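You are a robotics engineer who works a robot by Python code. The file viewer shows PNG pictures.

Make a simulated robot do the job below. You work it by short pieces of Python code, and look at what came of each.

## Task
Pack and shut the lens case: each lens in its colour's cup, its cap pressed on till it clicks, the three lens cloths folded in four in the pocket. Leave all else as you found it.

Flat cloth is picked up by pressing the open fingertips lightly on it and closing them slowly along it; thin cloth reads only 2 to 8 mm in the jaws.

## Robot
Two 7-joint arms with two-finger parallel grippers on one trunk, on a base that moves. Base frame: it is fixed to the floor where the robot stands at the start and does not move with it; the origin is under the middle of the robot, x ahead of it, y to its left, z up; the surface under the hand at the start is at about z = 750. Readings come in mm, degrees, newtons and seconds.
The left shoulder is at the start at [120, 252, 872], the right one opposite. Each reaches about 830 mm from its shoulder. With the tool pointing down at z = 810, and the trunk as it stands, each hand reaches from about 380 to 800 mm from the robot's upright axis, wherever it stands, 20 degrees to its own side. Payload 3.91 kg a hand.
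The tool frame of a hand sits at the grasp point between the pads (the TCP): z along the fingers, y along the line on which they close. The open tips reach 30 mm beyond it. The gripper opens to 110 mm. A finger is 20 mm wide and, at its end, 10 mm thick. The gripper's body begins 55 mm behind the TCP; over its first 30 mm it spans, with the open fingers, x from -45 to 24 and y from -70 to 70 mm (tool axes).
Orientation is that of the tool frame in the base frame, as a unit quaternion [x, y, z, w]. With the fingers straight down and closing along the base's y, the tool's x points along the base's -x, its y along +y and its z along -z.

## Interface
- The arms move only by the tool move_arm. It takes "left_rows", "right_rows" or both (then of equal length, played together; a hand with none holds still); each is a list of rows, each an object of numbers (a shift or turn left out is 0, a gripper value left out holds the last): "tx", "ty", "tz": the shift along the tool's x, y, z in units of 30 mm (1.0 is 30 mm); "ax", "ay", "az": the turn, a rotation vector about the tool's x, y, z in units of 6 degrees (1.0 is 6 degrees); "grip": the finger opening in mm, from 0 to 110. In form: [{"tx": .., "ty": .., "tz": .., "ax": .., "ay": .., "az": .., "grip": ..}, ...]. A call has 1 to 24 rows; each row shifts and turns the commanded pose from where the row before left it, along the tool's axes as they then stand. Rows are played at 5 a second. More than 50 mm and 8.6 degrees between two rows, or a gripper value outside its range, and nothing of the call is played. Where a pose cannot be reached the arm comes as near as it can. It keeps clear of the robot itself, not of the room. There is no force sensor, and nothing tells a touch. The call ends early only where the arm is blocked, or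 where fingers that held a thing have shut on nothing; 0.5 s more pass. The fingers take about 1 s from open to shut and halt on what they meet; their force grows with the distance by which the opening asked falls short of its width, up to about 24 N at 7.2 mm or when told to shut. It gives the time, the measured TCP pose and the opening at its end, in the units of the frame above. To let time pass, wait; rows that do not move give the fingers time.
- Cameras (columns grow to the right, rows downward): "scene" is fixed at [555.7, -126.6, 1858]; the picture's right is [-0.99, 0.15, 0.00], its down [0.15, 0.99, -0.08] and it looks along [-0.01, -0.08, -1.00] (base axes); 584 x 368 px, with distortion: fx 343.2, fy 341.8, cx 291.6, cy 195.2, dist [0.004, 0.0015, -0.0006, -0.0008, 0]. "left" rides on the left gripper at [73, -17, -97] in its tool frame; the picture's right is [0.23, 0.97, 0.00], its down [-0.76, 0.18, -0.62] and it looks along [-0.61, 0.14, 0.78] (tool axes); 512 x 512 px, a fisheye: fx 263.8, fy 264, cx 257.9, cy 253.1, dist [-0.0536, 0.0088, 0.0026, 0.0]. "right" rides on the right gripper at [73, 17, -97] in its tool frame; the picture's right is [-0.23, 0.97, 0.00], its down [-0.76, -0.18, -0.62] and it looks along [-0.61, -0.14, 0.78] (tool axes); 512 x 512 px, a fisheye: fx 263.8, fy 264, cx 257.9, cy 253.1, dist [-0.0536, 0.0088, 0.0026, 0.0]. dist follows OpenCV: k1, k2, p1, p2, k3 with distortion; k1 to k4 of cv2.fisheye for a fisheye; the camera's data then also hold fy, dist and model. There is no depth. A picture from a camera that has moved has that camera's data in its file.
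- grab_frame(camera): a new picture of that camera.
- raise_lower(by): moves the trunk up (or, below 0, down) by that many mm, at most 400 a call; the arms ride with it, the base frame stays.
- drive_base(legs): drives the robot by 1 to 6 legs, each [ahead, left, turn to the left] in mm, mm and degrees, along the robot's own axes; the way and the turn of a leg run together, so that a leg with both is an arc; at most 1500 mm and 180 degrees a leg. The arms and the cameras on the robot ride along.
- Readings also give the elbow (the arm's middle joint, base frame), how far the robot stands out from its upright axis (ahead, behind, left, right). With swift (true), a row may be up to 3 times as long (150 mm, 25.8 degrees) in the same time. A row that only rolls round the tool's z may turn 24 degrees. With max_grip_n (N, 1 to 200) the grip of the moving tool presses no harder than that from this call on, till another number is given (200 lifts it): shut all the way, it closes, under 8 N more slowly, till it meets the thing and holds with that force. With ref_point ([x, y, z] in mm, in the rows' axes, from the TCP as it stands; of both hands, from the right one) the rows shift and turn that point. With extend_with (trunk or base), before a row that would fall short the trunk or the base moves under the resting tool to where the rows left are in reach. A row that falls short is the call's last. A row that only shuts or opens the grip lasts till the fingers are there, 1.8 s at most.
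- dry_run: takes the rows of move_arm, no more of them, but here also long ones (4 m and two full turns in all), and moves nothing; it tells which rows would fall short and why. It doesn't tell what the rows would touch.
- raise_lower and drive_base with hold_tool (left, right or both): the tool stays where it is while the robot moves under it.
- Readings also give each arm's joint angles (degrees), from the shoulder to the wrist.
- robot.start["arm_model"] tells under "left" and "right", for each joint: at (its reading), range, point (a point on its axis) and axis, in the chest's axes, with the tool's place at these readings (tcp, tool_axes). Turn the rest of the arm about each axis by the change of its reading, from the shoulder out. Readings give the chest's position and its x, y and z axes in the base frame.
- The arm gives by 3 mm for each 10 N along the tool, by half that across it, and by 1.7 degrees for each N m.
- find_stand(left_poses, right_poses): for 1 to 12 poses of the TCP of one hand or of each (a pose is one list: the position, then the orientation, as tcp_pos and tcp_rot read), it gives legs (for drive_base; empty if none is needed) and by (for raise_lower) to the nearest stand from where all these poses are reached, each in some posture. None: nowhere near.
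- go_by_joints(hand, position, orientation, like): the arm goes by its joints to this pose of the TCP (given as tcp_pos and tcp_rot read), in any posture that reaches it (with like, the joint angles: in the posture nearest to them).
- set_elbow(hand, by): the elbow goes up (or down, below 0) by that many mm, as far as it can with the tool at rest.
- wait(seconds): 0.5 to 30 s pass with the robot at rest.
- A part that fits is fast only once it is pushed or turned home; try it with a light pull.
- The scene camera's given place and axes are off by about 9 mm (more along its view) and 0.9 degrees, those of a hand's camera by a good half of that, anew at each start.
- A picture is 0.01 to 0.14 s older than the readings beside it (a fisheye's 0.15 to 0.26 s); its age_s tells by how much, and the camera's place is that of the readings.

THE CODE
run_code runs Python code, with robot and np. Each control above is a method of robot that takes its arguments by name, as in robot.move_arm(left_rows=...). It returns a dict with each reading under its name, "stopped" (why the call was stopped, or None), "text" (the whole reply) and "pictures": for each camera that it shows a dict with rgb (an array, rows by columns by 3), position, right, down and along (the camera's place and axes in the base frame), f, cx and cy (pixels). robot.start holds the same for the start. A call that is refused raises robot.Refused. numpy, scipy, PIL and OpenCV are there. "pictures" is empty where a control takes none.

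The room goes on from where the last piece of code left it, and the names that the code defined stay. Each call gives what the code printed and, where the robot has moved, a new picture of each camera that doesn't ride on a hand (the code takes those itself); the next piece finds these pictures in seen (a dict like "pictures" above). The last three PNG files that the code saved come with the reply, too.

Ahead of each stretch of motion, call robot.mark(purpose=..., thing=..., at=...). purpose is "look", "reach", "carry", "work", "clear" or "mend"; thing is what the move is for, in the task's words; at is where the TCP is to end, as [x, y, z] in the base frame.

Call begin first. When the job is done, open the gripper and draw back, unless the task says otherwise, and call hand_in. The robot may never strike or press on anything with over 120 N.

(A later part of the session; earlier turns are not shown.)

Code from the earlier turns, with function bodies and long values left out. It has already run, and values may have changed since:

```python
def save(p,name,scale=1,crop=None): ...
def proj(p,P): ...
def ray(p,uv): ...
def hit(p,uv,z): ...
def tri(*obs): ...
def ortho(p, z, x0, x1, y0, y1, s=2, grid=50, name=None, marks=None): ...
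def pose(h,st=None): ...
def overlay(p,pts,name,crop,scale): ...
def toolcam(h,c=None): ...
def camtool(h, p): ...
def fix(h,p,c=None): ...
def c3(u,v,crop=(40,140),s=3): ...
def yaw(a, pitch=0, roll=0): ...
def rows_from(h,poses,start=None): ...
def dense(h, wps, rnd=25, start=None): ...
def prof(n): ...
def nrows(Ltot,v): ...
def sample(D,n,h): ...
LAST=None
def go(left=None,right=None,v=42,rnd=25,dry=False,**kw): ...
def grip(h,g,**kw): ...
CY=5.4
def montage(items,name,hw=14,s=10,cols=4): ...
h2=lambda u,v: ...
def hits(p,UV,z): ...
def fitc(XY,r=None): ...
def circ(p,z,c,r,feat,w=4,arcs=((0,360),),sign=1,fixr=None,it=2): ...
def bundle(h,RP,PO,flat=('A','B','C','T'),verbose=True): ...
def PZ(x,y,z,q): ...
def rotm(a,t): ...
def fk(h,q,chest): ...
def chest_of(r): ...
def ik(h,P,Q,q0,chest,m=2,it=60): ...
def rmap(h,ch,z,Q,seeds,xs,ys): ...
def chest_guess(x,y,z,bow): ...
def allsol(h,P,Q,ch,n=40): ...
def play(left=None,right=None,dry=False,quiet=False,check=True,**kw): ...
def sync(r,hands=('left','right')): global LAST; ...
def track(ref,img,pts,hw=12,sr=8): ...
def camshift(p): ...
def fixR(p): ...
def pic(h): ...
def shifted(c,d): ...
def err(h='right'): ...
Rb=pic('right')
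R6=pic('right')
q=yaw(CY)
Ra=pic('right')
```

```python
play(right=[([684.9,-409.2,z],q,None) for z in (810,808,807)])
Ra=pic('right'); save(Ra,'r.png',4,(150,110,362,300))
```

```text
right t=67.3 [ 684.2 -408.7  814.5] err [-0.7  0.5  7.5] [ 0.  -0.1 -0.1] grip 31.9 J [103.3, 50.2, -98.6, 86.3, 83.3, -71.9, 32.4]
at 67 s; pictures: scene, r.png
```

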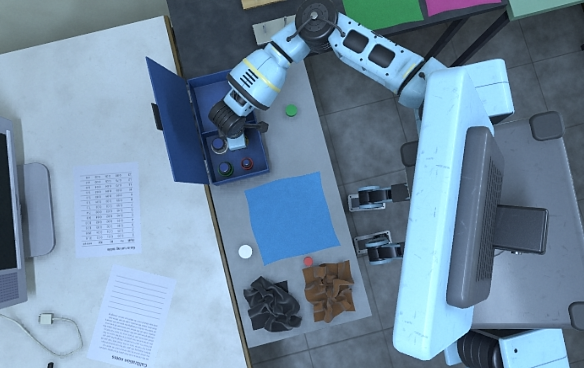

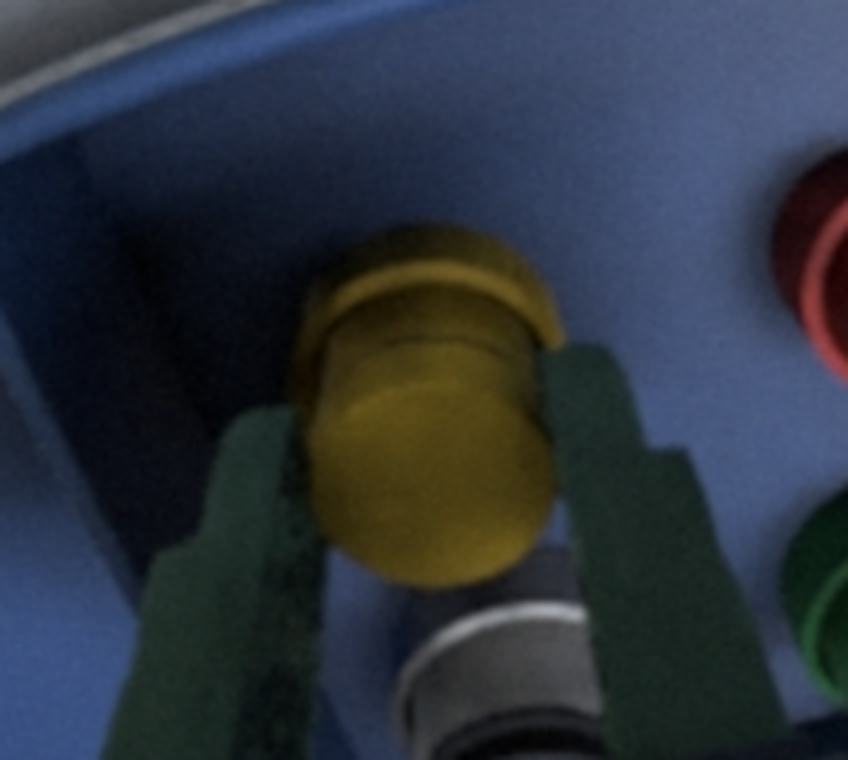

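```python
play(right=[([684.6,-409.0,z],q,None) for z in (812,817,821)])
Ra=pic('right'); save(Ra,'r.png',4,(150,110,362,300))
```

```text
right t=68.3 [ 684.3 -408.4  821.2] err [-0.3  0.6  0.2] [ 0.  0. -0.] grip 31.9 J [103.9, 50.6, -98.1, 87.3, 83.4, -73.0, 32.7]
at 68 s; pictures: scene, r.png
```

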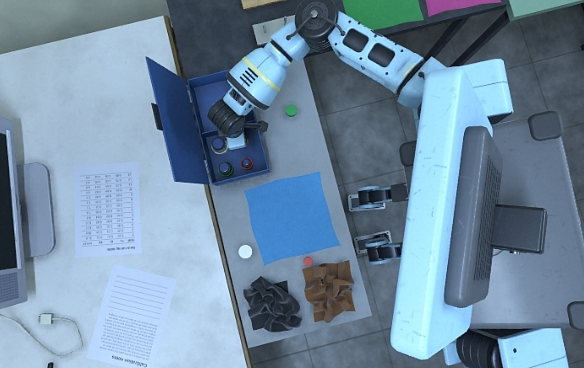

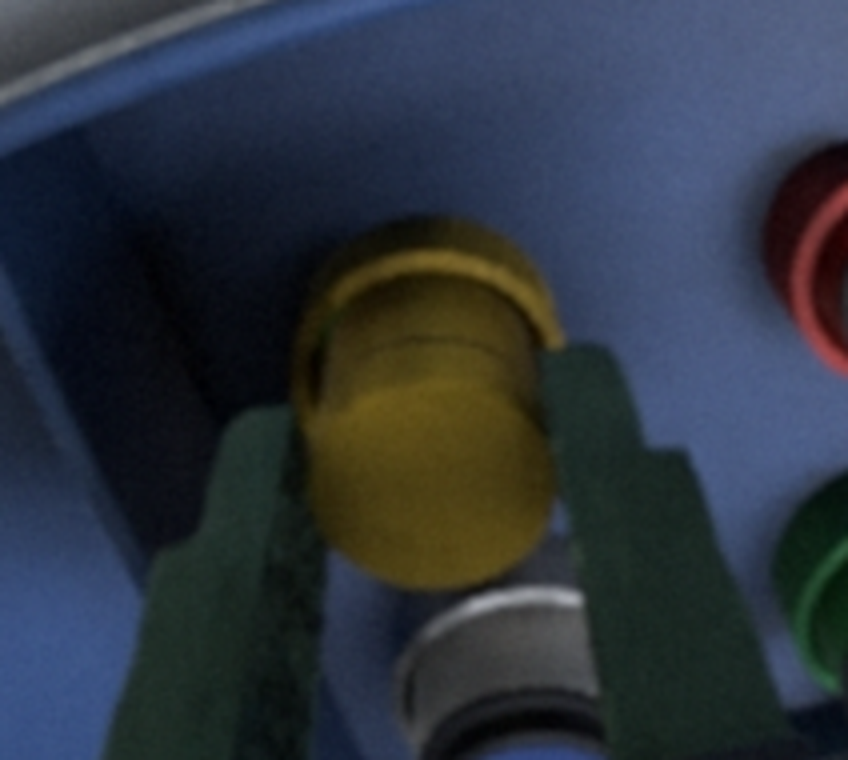

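```python
play(right=[([684.6,-409.0,z],q,None) for z in (817,813.5)]+[([684.6,-409.0,813.5],q,44)])
robot.mark(purpose='reach',thing='green cap',at=[512,-489,779.5])
go(right=[([683,-409,875],),([560,-470,872],None,62),([512,-489,820],)],v=38)
R7=pic('right'); save(R7,'r.png',2)
print('gcap',circ(R7,758,[511,-489],18.7,'green',w=3,arcs=((-110,110),))[::2],R7['P'])
```

```text
right t=69.2 [ 684.8 -409.   813.4] err [ 0.2  0.  -0.1] [ 0.  0. -0.] grip 43.8 J [103.0, 50.2, -98.2, 86.5, 83.0, -72.2, 32.5]
right t=71.4 [ 511.2 -489.1  820.3] err [-0.8 -0.1  0.3] [0.3 0.  0.1] grip 61.8 J [99.4, 82.2, -100.4, 119.8, 74.7, -68.7, 35.2]
gcap (array([ 510.16, -490.22,   18.61]), np.float64(1.0)) [ 509.94654735 -489.42083912  820.91015336]
at 71 s; pictures: scene, r.png
```

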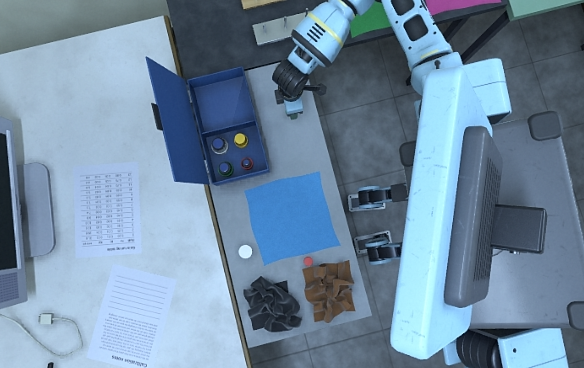

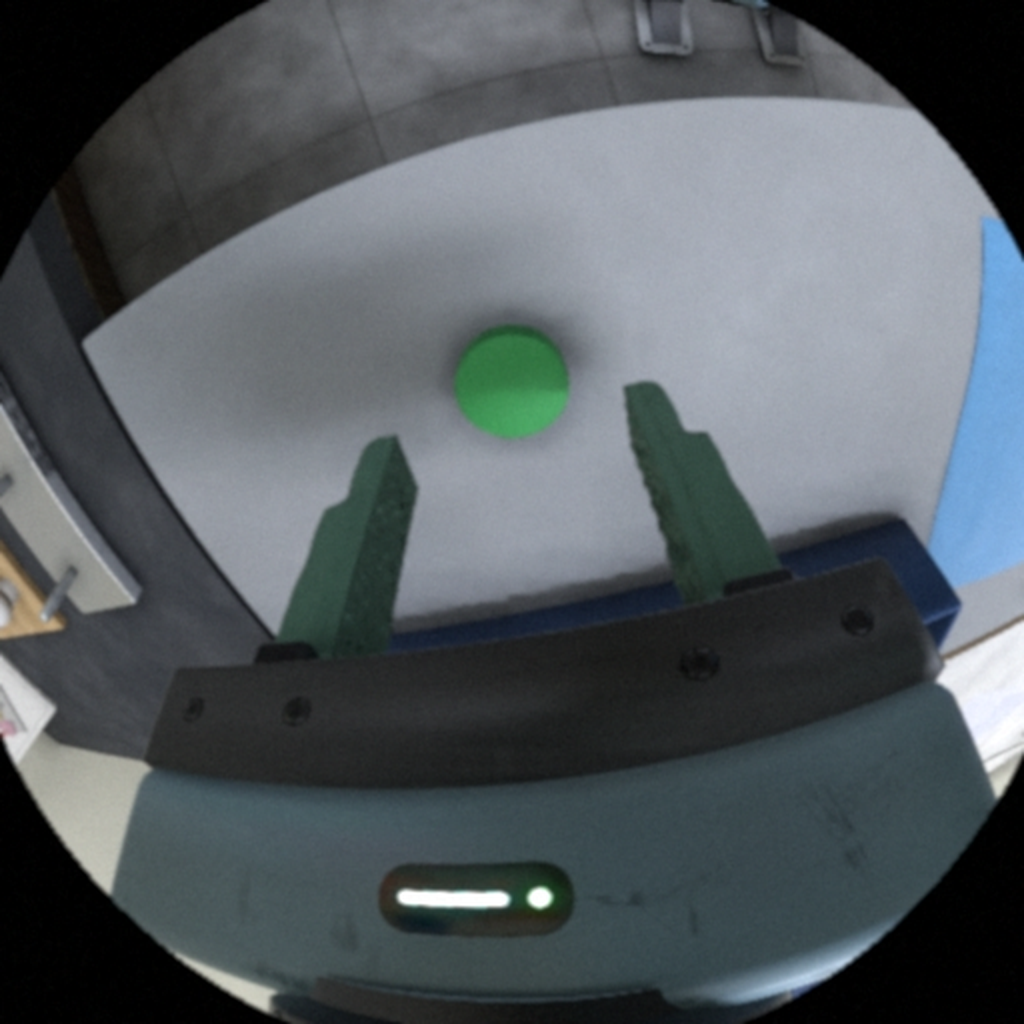

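```python
go(right=[([511.8,-490,810],),([511.8,-490,779.3],)],v=11,rnd=4)
assert np.linalg.norm(err())<2.5
r=grip('right',0); assert r['right_grip_width']>33
Rb=pic('right'); cp=circ(Rb,758,[511,-490],18.7,'green',w=2,arcs=((-70,70),))[0]; print(cp,Rb['P']); save(Rb,'l.png',4,(150,110,362,300))
robot.mark(purpose='carry',thing='green cap',at=[746,-326,818])
go(right=[([516,-487,868],),([700,-358,878],),([746,-325.5,850],)],v=40,rnd=20)
R6=pic('right'); save(R6,'r.png',4,(150,110,362,300)); ortho(R6,792.5,700,790,-370,-280,9,grid=10,name='s.png')
print(R6['P'])
```

```text
right t=72.9 [ 511.5 -490.1  778.7] err [-0.3 -0.1 -0.6] [0.3 0.  0.1] grip 61.8 J [98.0, 78.9, -106.0, 115.6, 71.6, -62.3, 36.2]
right t=73.6 [ 511.4 -490.1  778.9] err [-0.4 -0.1 -0.4] [-0.2  0.2  0.1] grip 36.5 J [98.0, 78.7, -106.0, 115.7, 71.1, -62.8, 36.7]
[ 511.9  -490.79   18.14] [ 510.30016595 -490.47631643  779.79954962]
right t=76.4 [ 746.4 -325.4  849.5] err [ 0.4  0.1 -0.5] [-0.2 -0.2 -0. ] grip 36.5 J [106.1, 34.5, -95.4, 72.8, 85.7, -77.8, 33.8]
[ 745.21790701 -325.93206695  850.19210815]
at 76 s; pictures: scene, l.png, r.png, s.png
```

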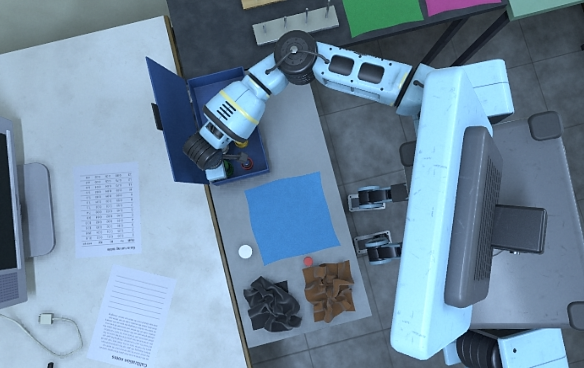

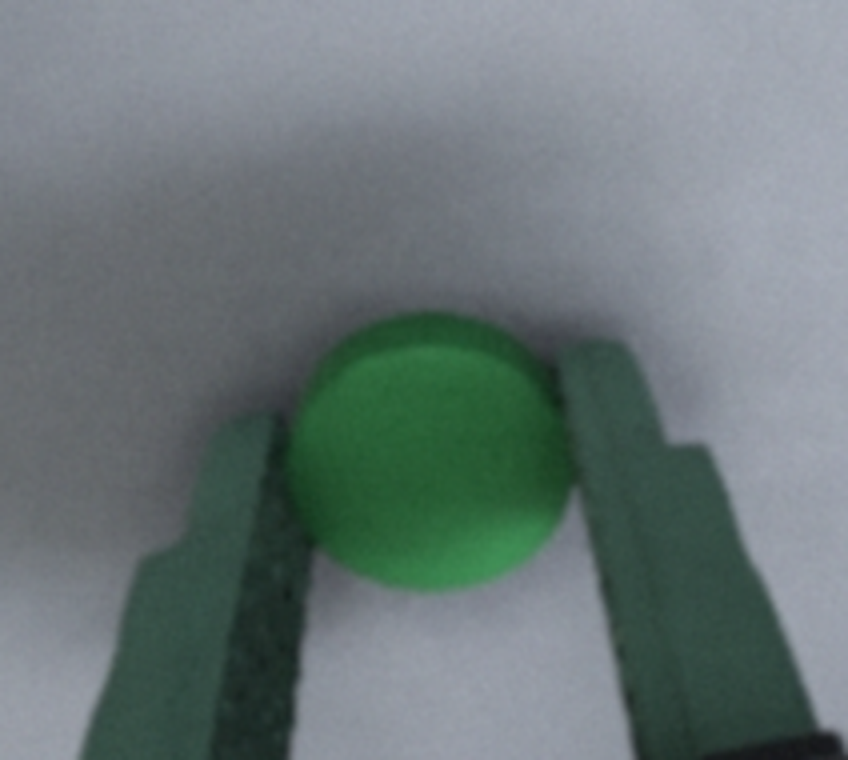

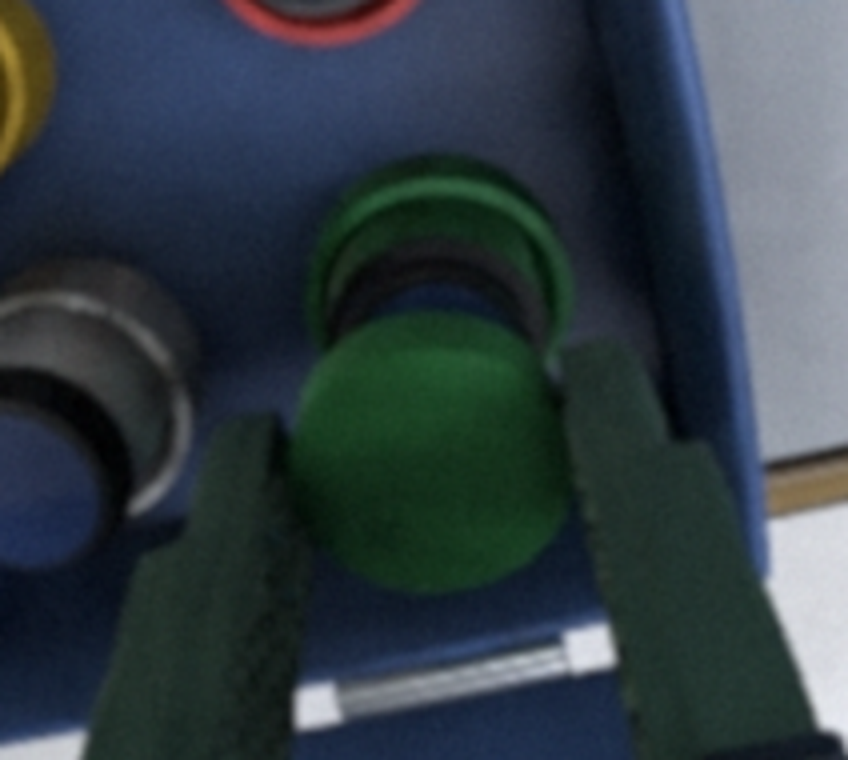

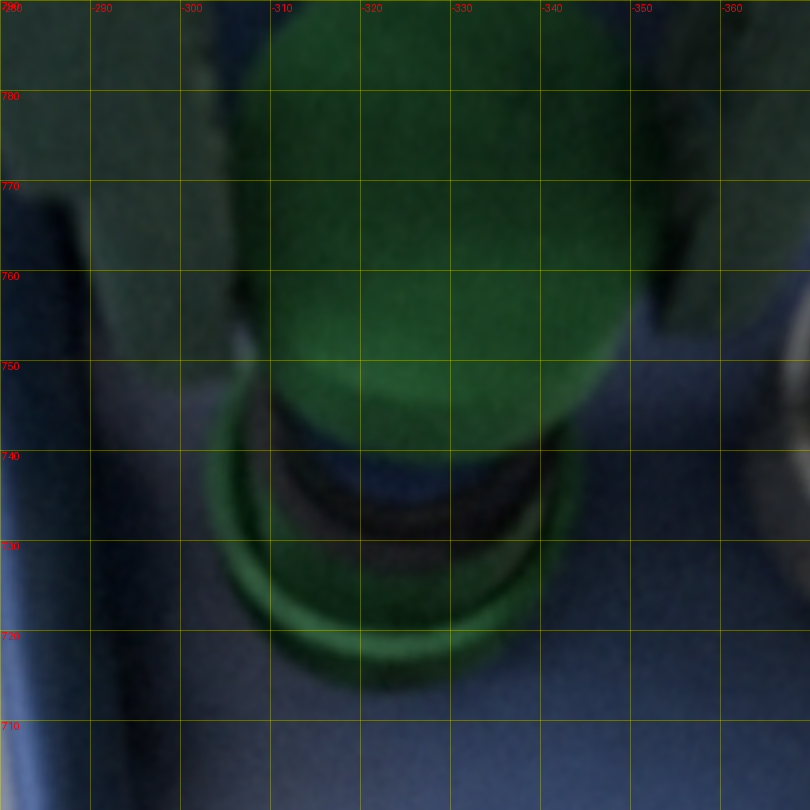

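```python
print(circ(R6,785.5,[747.4,-324.8],18.3,'green',w=2,arcs=((120,240),),sign=-1,fixr=18.4)[::2])
robot.mark(purpose='work',thing='green cap',at=[747.3,-324,818])
play(right=[([747.3,-324.2,z],q,None) for z in (843,835,829,825,821,818,815,812,810.5)])
Ra=pic('right'); save(Ra,'r.png',4,(150,110,362,300))
```

```text
(array([ 747.31, -325.24,   18.4 ]), np.float64(0.88))
right t=78.4 [ 747.  -324.3  819.9] err [-0.3 -0.1  9.4] [-0.2 -0.5 -0. ] grip 36.5 J [104.0, 32.8, -97.3, 69.7, 85.3, -74.2, 32.9]
at 78 s; pictures: scene, r.png
```

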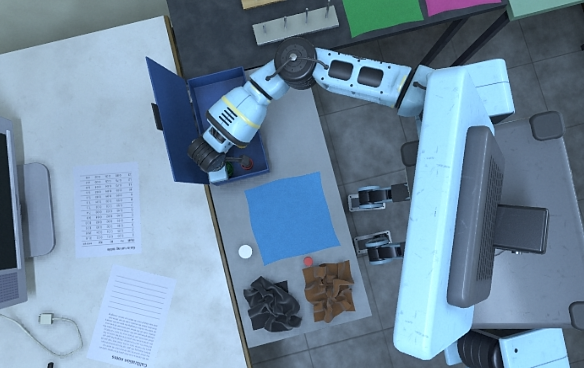

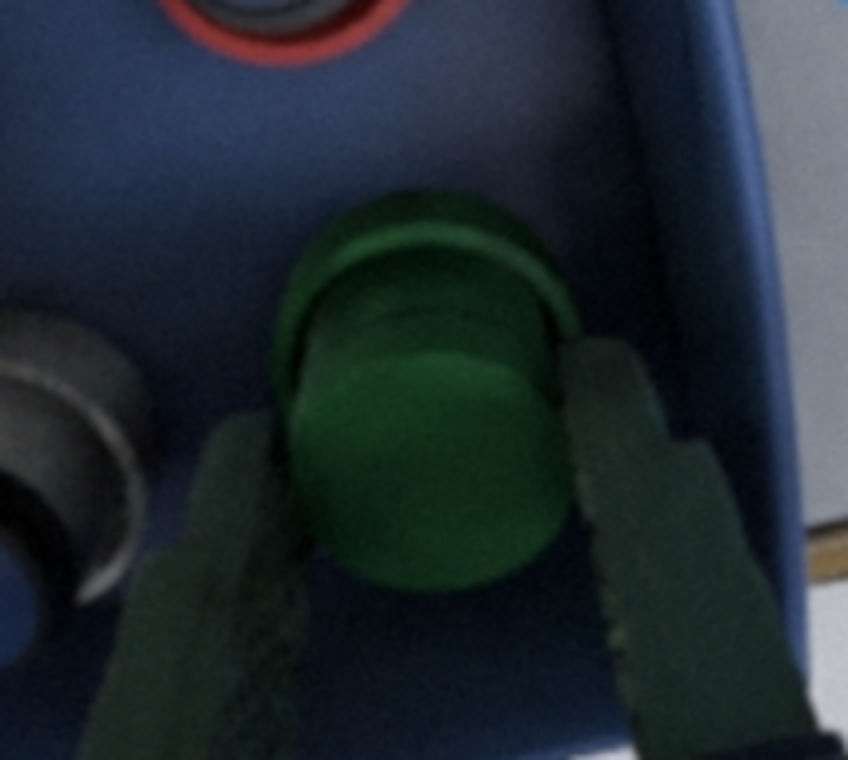

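```python
def bright(p,name,crop=(170,130,342,290),s=5,g=.6):
    im=(255*(p['rgb']/255.)**g).astype(np.uint8); save(im,name,s,crop)
play(right=[([747.3,-324.2,z],q,None) for z in (816,822,826.5)])
Rb=pic('right'); bright(Ra,'l.png'); bright(Rb,'r.png')
```

```text
right t=79.5 [ 747.3 -324.6  825.5] err [ 0.  -0.4 -1. ] [-0.1 -0.2 -0. ] grip 36.5 J [104.5, 33.3, -96.9, 70.7, 85.5, -75.1, 33.1]
at 79 s; pictures: scene, l.png, r.png
```

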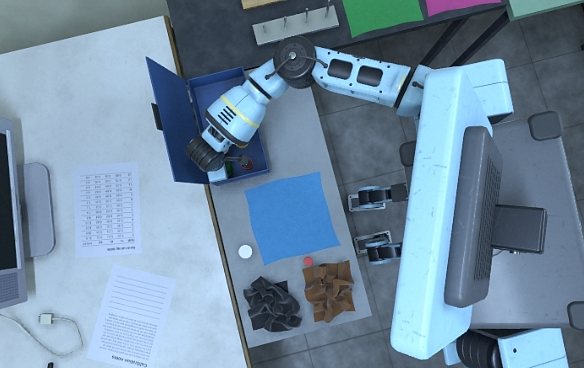

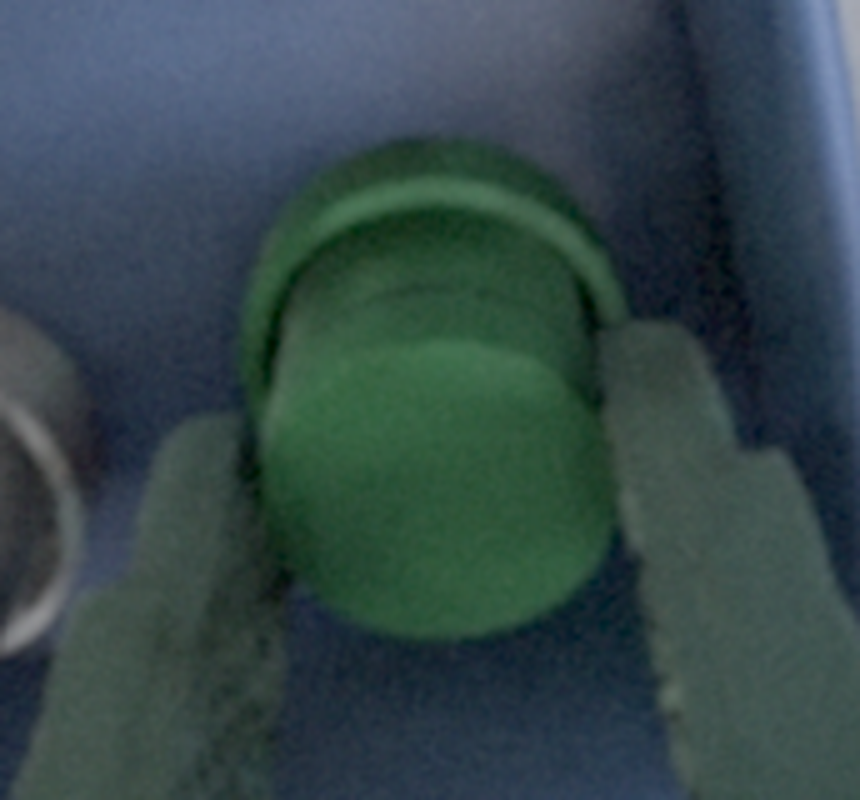

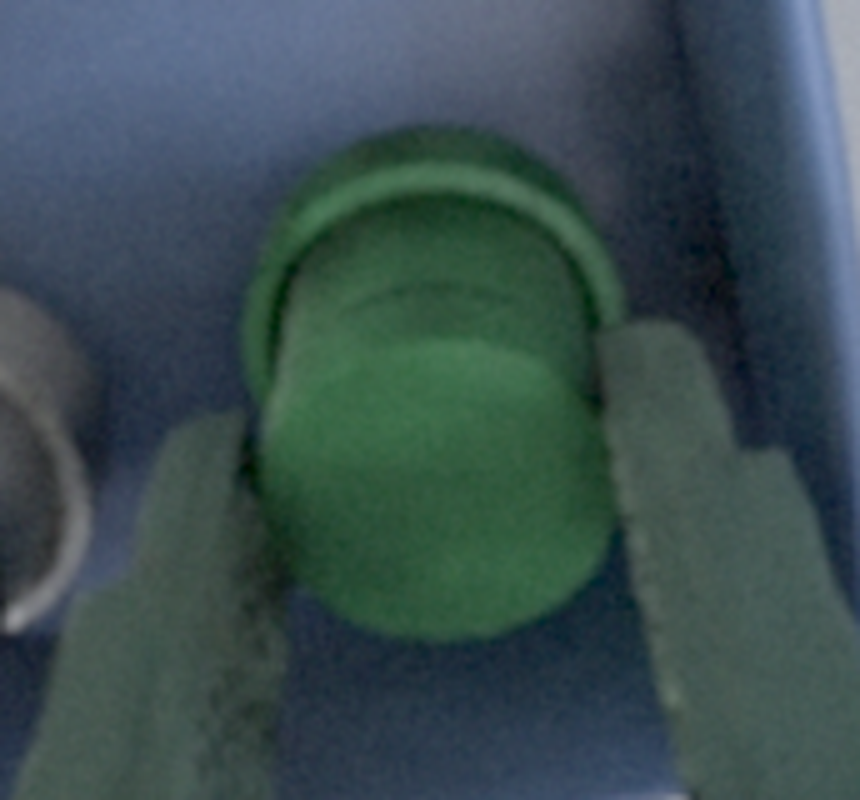

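```python
play(right=[([747.3,-324.2,z],q,None) for z in (822.5,819.5)]+[([747.3,-324.2,819.5],q,47)])
robot.mark(purpose='reach',thing='white cap',at=[717,-55,779.5])
go(right=[([745,-324,878],),([725,-150,872],None,68),([717,-55,822],)],v=40)
R7=pic('right'); save(R7,'r.png',2)
print('wcap',circ(R7,758,[717,-55],21.3,'white',w=6,arcs=((-110,110),))[::2],R7['P'])
```

```text
right t=80.4 [ 747.4 -324.3  819.2] err [ 0.1 -0.1 -0.3] [-0.1 -0.2  0.1] grip 46.4 J [103.8, 33.0, -96.8, 70.0, 85.2, -74.5, 32.8]
right t=83.0 [717.  -55.5 821.5] err [ 0.  -0.5 -0.5] [ 0.1  0.1 -0. ] grip 67.5 J [103.2, -1.1, -97.6, 54.8, 84.5, -77.2, 51.9]
wcap (array([717.19, -54.65,  21.45]), np.float64(1.0)) [715.88782812 -55.82223208 822.15295379]
at 83 s; pictures: scene, r.png
```

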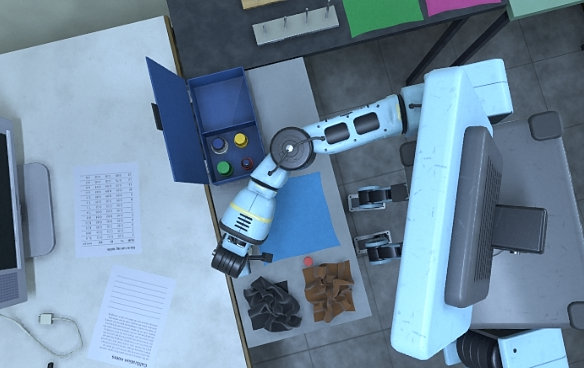

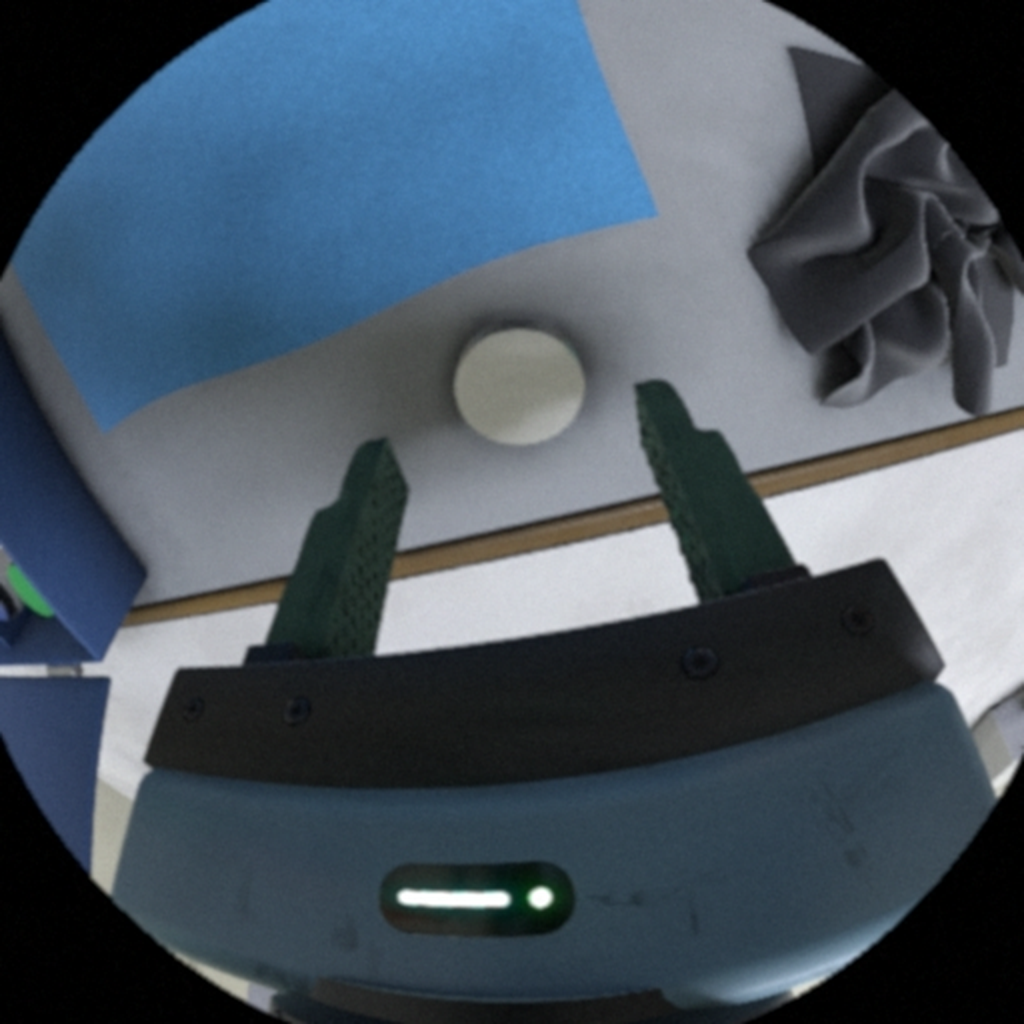

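```python
go(right=[([718.3,-54.2,812],),([718.3,-54.2,779.5],)],v=11,rnd=4)
assert np.linalg.norm(err())<2.5
r=grip('right',0); assert r['right_grip_width']>38
Rb=pic('right'); cp=circ(Rb,758,[717.5,-54.5],21.3,'white',w=2,arcs=((-60,60),(140,220)))[0]; print(cp,Rb['P']); save(Rb,'l.png',4,(150,110,362,300))
robot.mark(purpose='carry',thing='white cap',at=[756,-403,823])
go(right=[([719,-62,865],),([735,-260,880],),([752,-390,878],),([756,-403,855],)],v=40,rnd=18)
R6=pic('right'); bright(R6,'r.png',(150,110,362,300),4); ortho(R6,796,705,800,-450,-355,9,grid=10,name='s.png')
print(R6['P'])
```

```text
right t=84.4 [718.1 -54.2 779.7] err [-0.2  0.   0.2] [ 0.1  0.  -0. ] grip 67.5 J [98.7, -3.7, -98.1, 48.3, 82.3, -74.0, 48.8]
right t=85.5 [717.7 -54.  779.8] err [-0.6  0.2  0.3] [0.  0.  0.1] grip 41.8 J [98.8, -3.7, -98.2, 48.5, 82.2, -74.0, 49.0]
[717.14 -54.79  21.47] [716.59963016 -54.24607391 780.48369257]
right t=88.5 [ 756.3 -403.6  854.7] err [ 0.3 -0.6 -0.3] [-0.4  0.2  0.1] grip 41.8 J [106.7, 39.9, -95.2, 67.7, 87.8, -78.0, 22.8]
[ 754.92895894 -404.11317059  855.44713782]
at 89 s; pictures: scene, l.png, r.png, s.png
```

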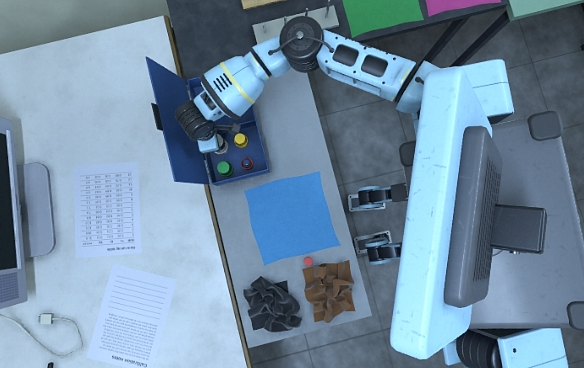

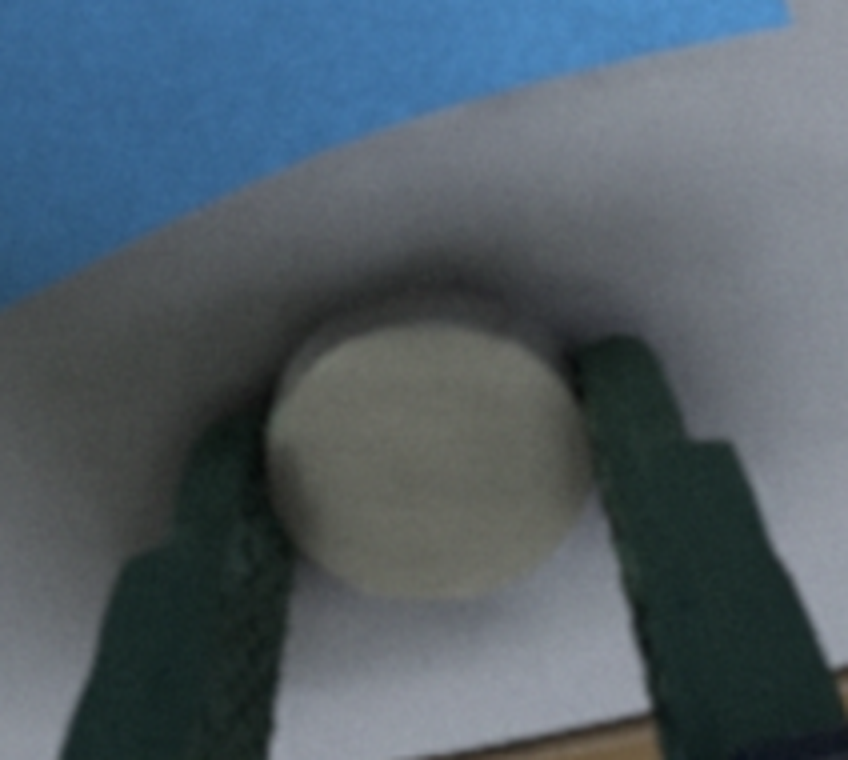

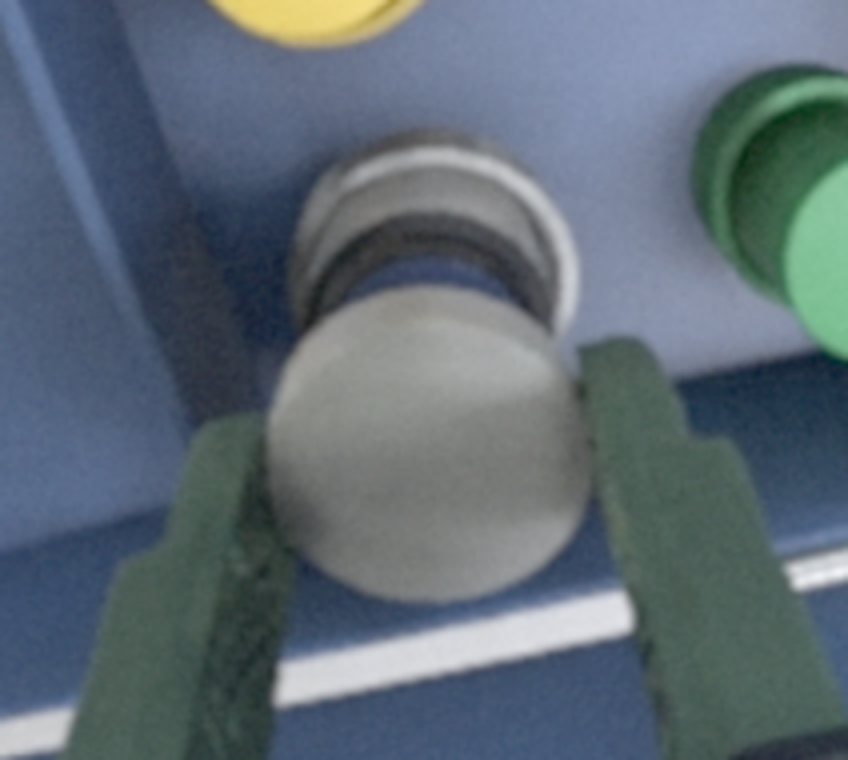

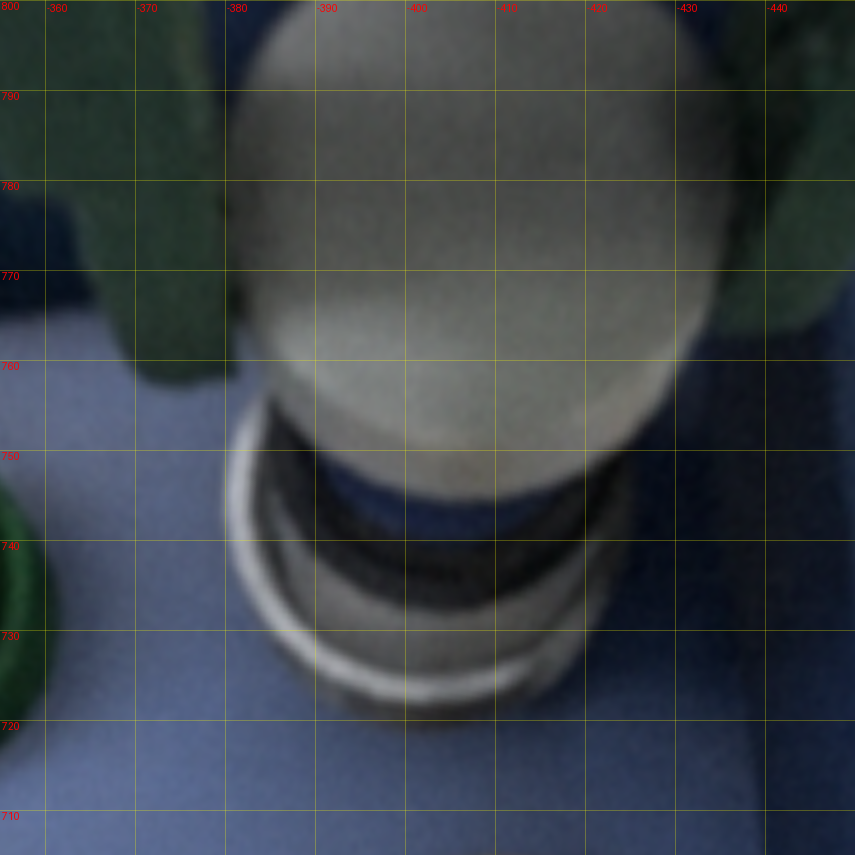

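```python
g=circ(R6,789,[756,-404.7],21,'white',w=2,arcs=((125,235),),sign=-1,fixr=21)[0]; print(g)
robot.mark(purpose='work',thing='white cap',at=[756.6,-403.3,823])
xy=[756.6,-403.4]
play(right=[(xy+[z],q,None) for z in (848,840,833,829,825,822,819,816,814.5)])
Ra=pic('right'); bright(Ra,'l.png',(160,120,352,300))
zs=LAST['right_tcp_pos'][2]
assert zs<826
play(right=[(xy+[z],q,None) for z in (zs-3,zs+3,zs+7)])
Rb=pic('right'); bright(Rb,'r.png',(160,120,352,300))
```

```text
[ 755.49 -404.68   21.  ]
right t=90.5 [ 756.6 -402.   822.6] err [0.  1.4 8.1] [ 0.1 -0.1 -0.1] grip 41.8 J [103.0, 38.3, -94.7, 64.4, 86.7, -74.9, 21.5]
right t=91.9 [ 756.7 -402.4  828.2] err [ 0.1  1.  -1.4] [ 0.3  0.1 -0. ] grip 41.8 J [103.5, 38.9, -94.3, 65.4, 86.7, -75.7, 21.8]
at 92 s; pictures: scene, l.png, r.png
```

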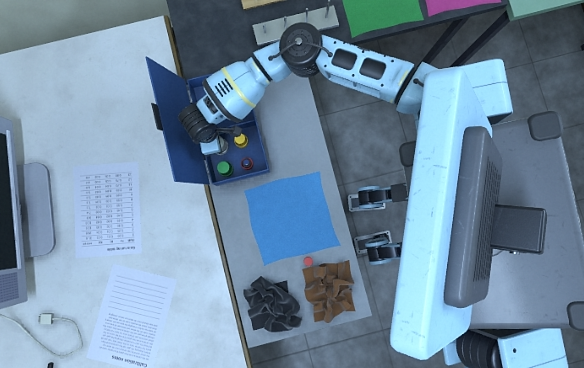

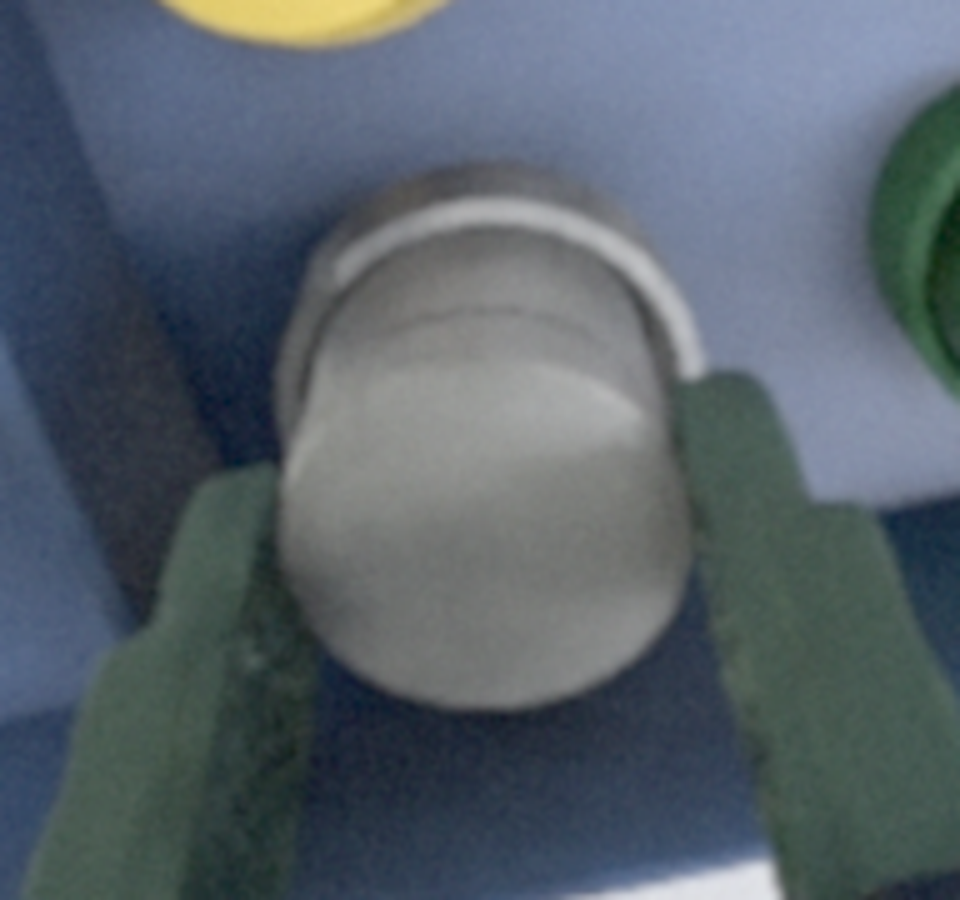

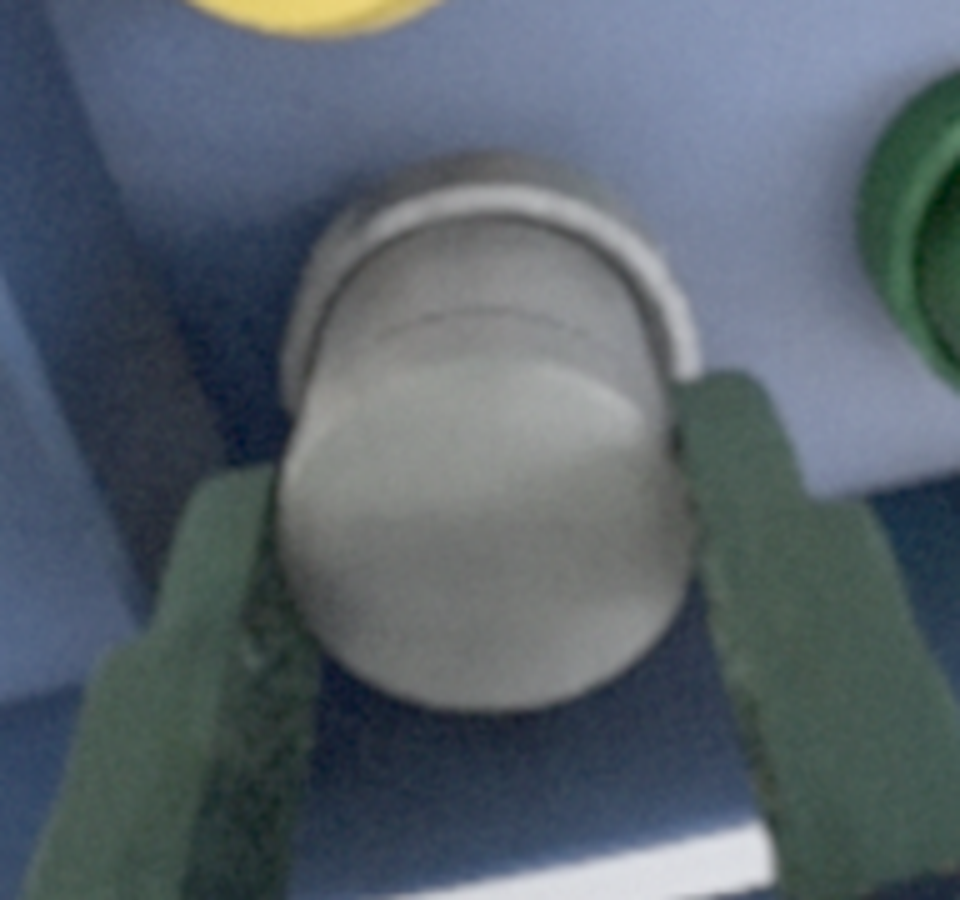

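```python
play(right=[(xy+[z],q,None) for z in (825.5,822.3)]+[(xy+[822.3],q,53)])
robot.mark(purpose='reach',thing='red cap',at=[524,5,779.5])
go(right=[([754,-403,880],),([670,-240,885],yaw(35),52),([535,-15,860],yaw(90)),([524,5,822],yaw(93))],v=44)
R7=pic('right'); save(R7,'r.png',2)
print('rcap',circ(R7,758,[524,5],13.7,'red',w=6,arcs=((-20,200),))[::2],R7['P'])
```

```text
right t=92.8 [ 756.5 -403.5  822. ] err [-0.1 -0.1 -0.3] [-0.   0.1 -0. ] grip 52.8 J [103.9, 38.5, -96.3, 64.7, 87.7, -74.3, 21.6]
right t=96.4 [523.5   4.6 821.4] err [-0.5 -0.4 -0.6] [-0.2 -0.1 -0. ] grip 52.8 J [103.4, -0.4, -102.7, 94.1, 77.0, -78.7, 4.2]
rcap (array([522.47,   4.31,  13.78]), np.float64(1.0)) [522.714124     4.56809155 821.9298011 ]
at 96 s; pictures: scene, r.png
```

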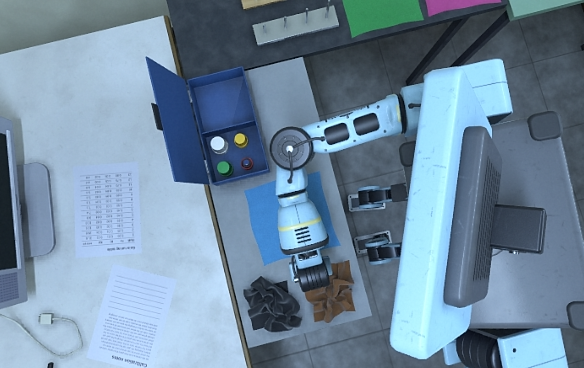

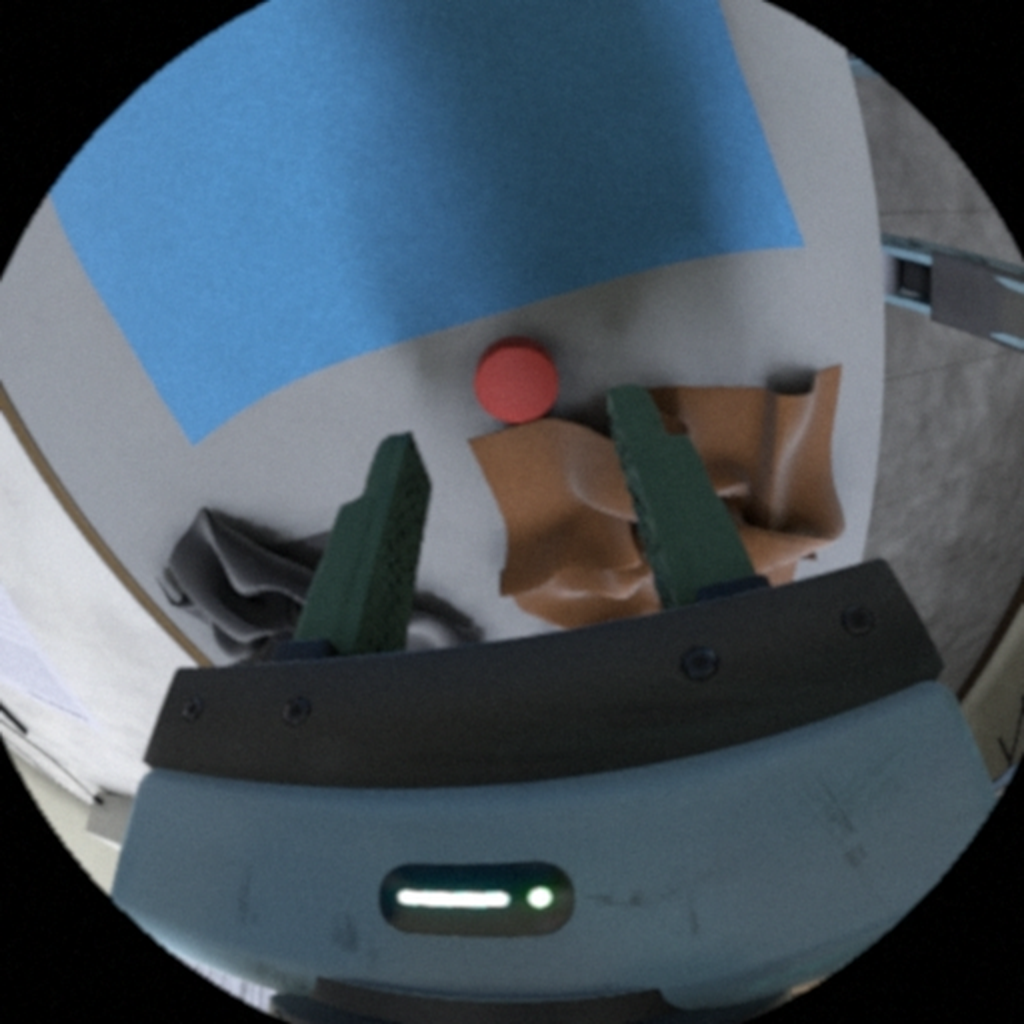

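```python
go(right=[([523.2,4.3,812],),([523.2,4.3,779.5],)],v=11,rnd=4)
assert np.linalg.norm(err())<2.5
r=grip('right',0); assert r['right_grip_width']>24
Rb=pic('right'); cp=circ(Rb,758,[522.5,4.3],13.7,'red',w=2,arcs=((20,160),),fixr=13.75)[0]; print(cp,Rb['P']); save(Rb,'l.png',4,(150,110,362,300))
robot.mark(purpose='carry',thing='red cap',at=[676,-333,811])
go(right=[([526,-2,850],),([620,-210,880],yaw(30)),([670,-320,878],yaw(CY)),([675.5,-333,842],)],v=42,rnd=18)
R6=pic('right'); bright(R6,'r.png',(150,110,362,300),4); ortho(R6,786.5,635,720,-375,-290,10,grid=10,name='s.png')
print(R6['P'])
```

```text
right t=97.8 [523.1   4.5 779.9] err [-0.1  0.2  0.4] [ 0.  -0.2 -0.1] grip 52.8 J [99.6, -1.3, -106.3, 90.3, 73.8, -74.8, 3.1]
right t=98.6 [524.2   4.5 779.7] err [1.  0.2 0.2] [ 0.1 -0.1 -0.2] grip 27.1 J [99.6, -1.2, -106.1, 90.2, 73.8, -74.7, 3.0]
[523.78   4.42  13.75] [523.28188239   4.37071076 780.43450467]
right t=102.6 [ 675.5 -333.8  840.8] err [ 0.  -0.8 -1.2] [ 0.1  0.  -0. ] grip 27.1 J [105.6, 44.8, -97.5, 93.0, 82.4, -76.2, 44.1]
[ 674.27077903 -333.95600251  841.58593197]
at 103 s; pictures: scene, l.png, r.png, s.png
```

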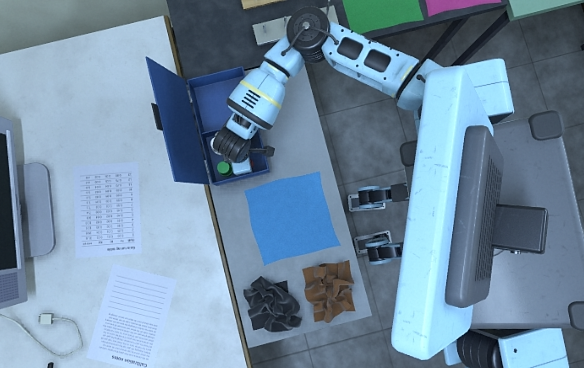

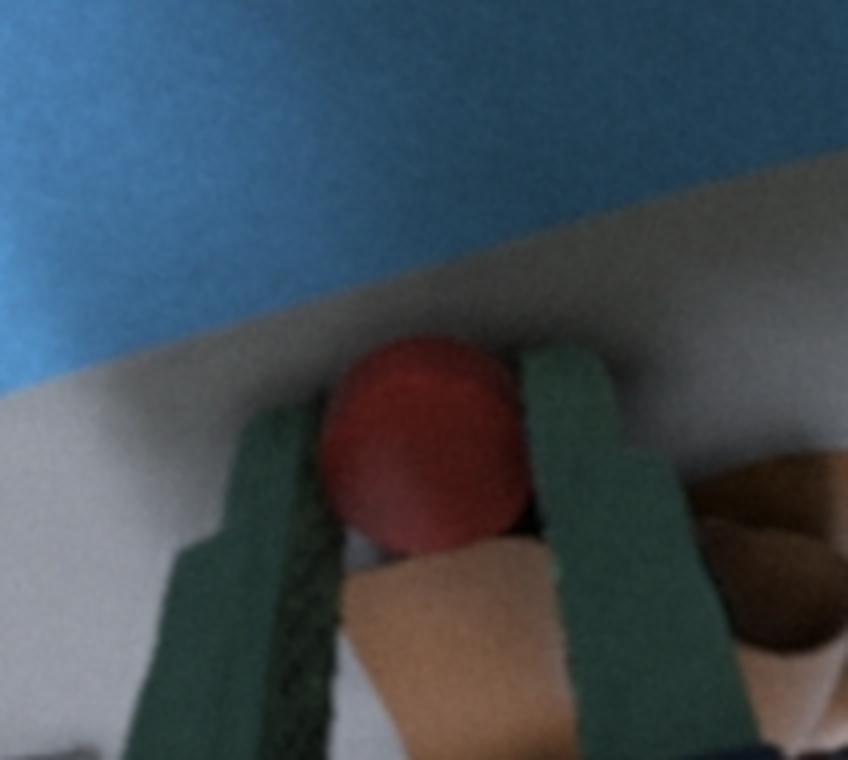

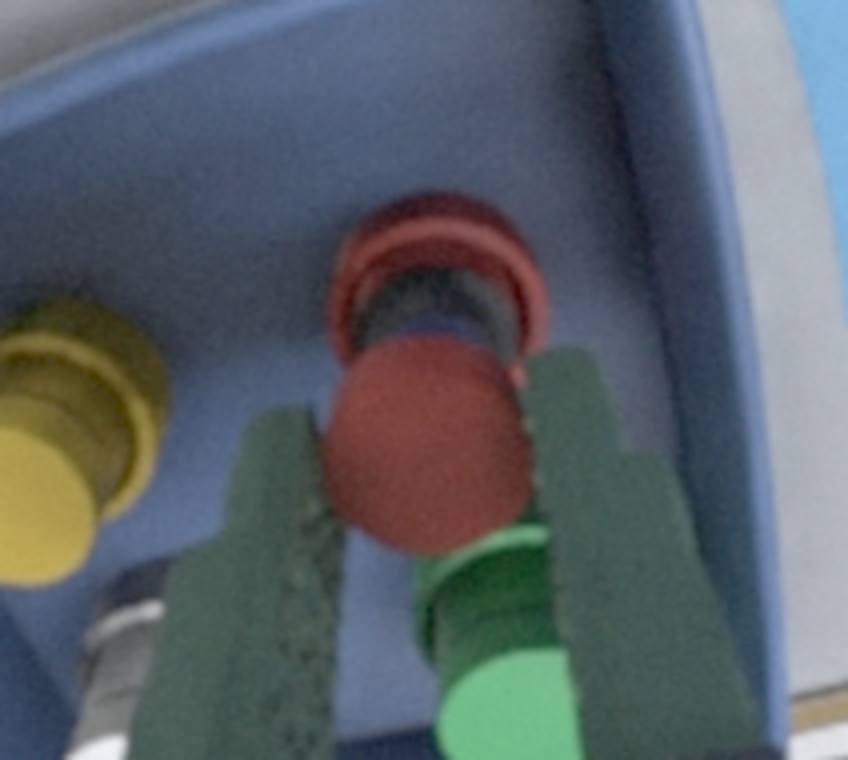

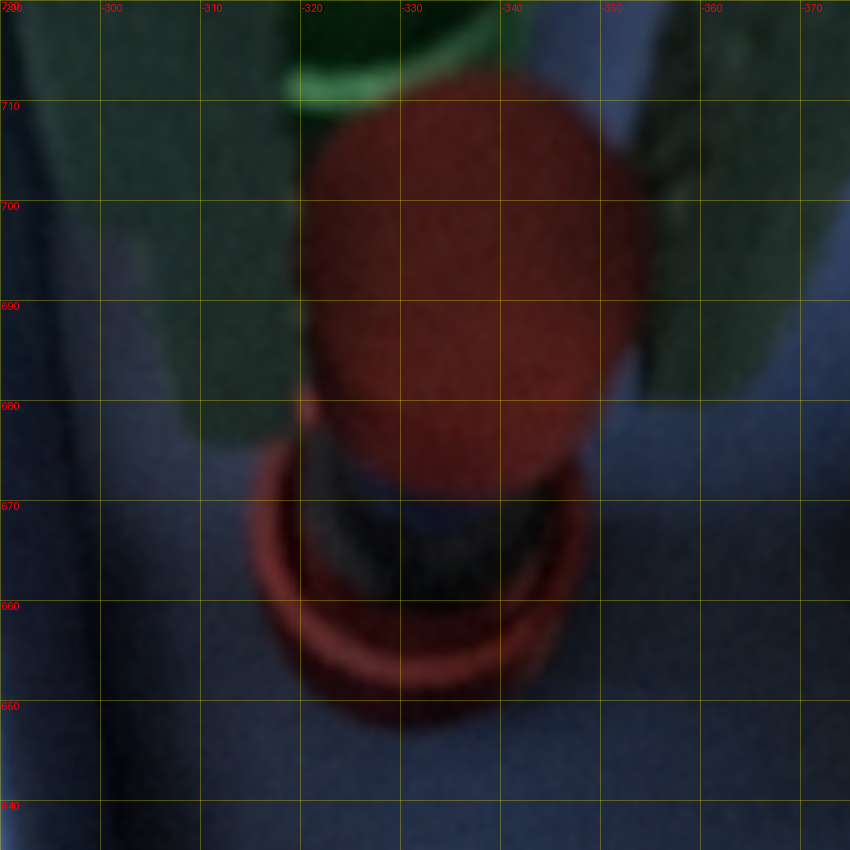

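```python
g=circ(R6,779.5,[675,-333.3],13.2,'red',w=2,arcs=((115,245),),sign=-1,fixr=13.2)[0]; print(g)
robot.mark(purpose='work',thing='red cap',at=[676.2,-332.3,812])
xy=[676.2,-332.4]
play(right=[(xy+[z],q,None) for z in (836,829,822,818,814,811,808,805,803.5)])
Ra=pic('right'); bright(Ra,'l.png',(180,130,332,280),6)
zs=LAST['right_tcp_pos'][2]
assert zs<815
play(right=[(xy+[z],q,None) for z in (zs-3,zs+3,zs+7)])
Rb=pic('right'); bright(Rb,'r.png',(180,130,332,280),6)
```

```text
[ 674.68 -333.2    13.2 ]
right t=104.5 [ 677.  -332.3  811.1] err [0.8 0.1 7.6] [ 0.2 -0.2 -0. ] grip 27.1 J [102.2, 43.4, -97.8, 90.1, 80.3, -73.3, 43.4]
right t=105.5 [ 676.7 -332.4  817.6] err [ 0.5  0.  -0.5] [ 0.2  0.  -0. ] grip 27.1 J [102.8, 43.7, -97.3, 90.8, 80.7, -74.3, 43.5]
at 106 s; pictures: scene, l.png, r.png
```

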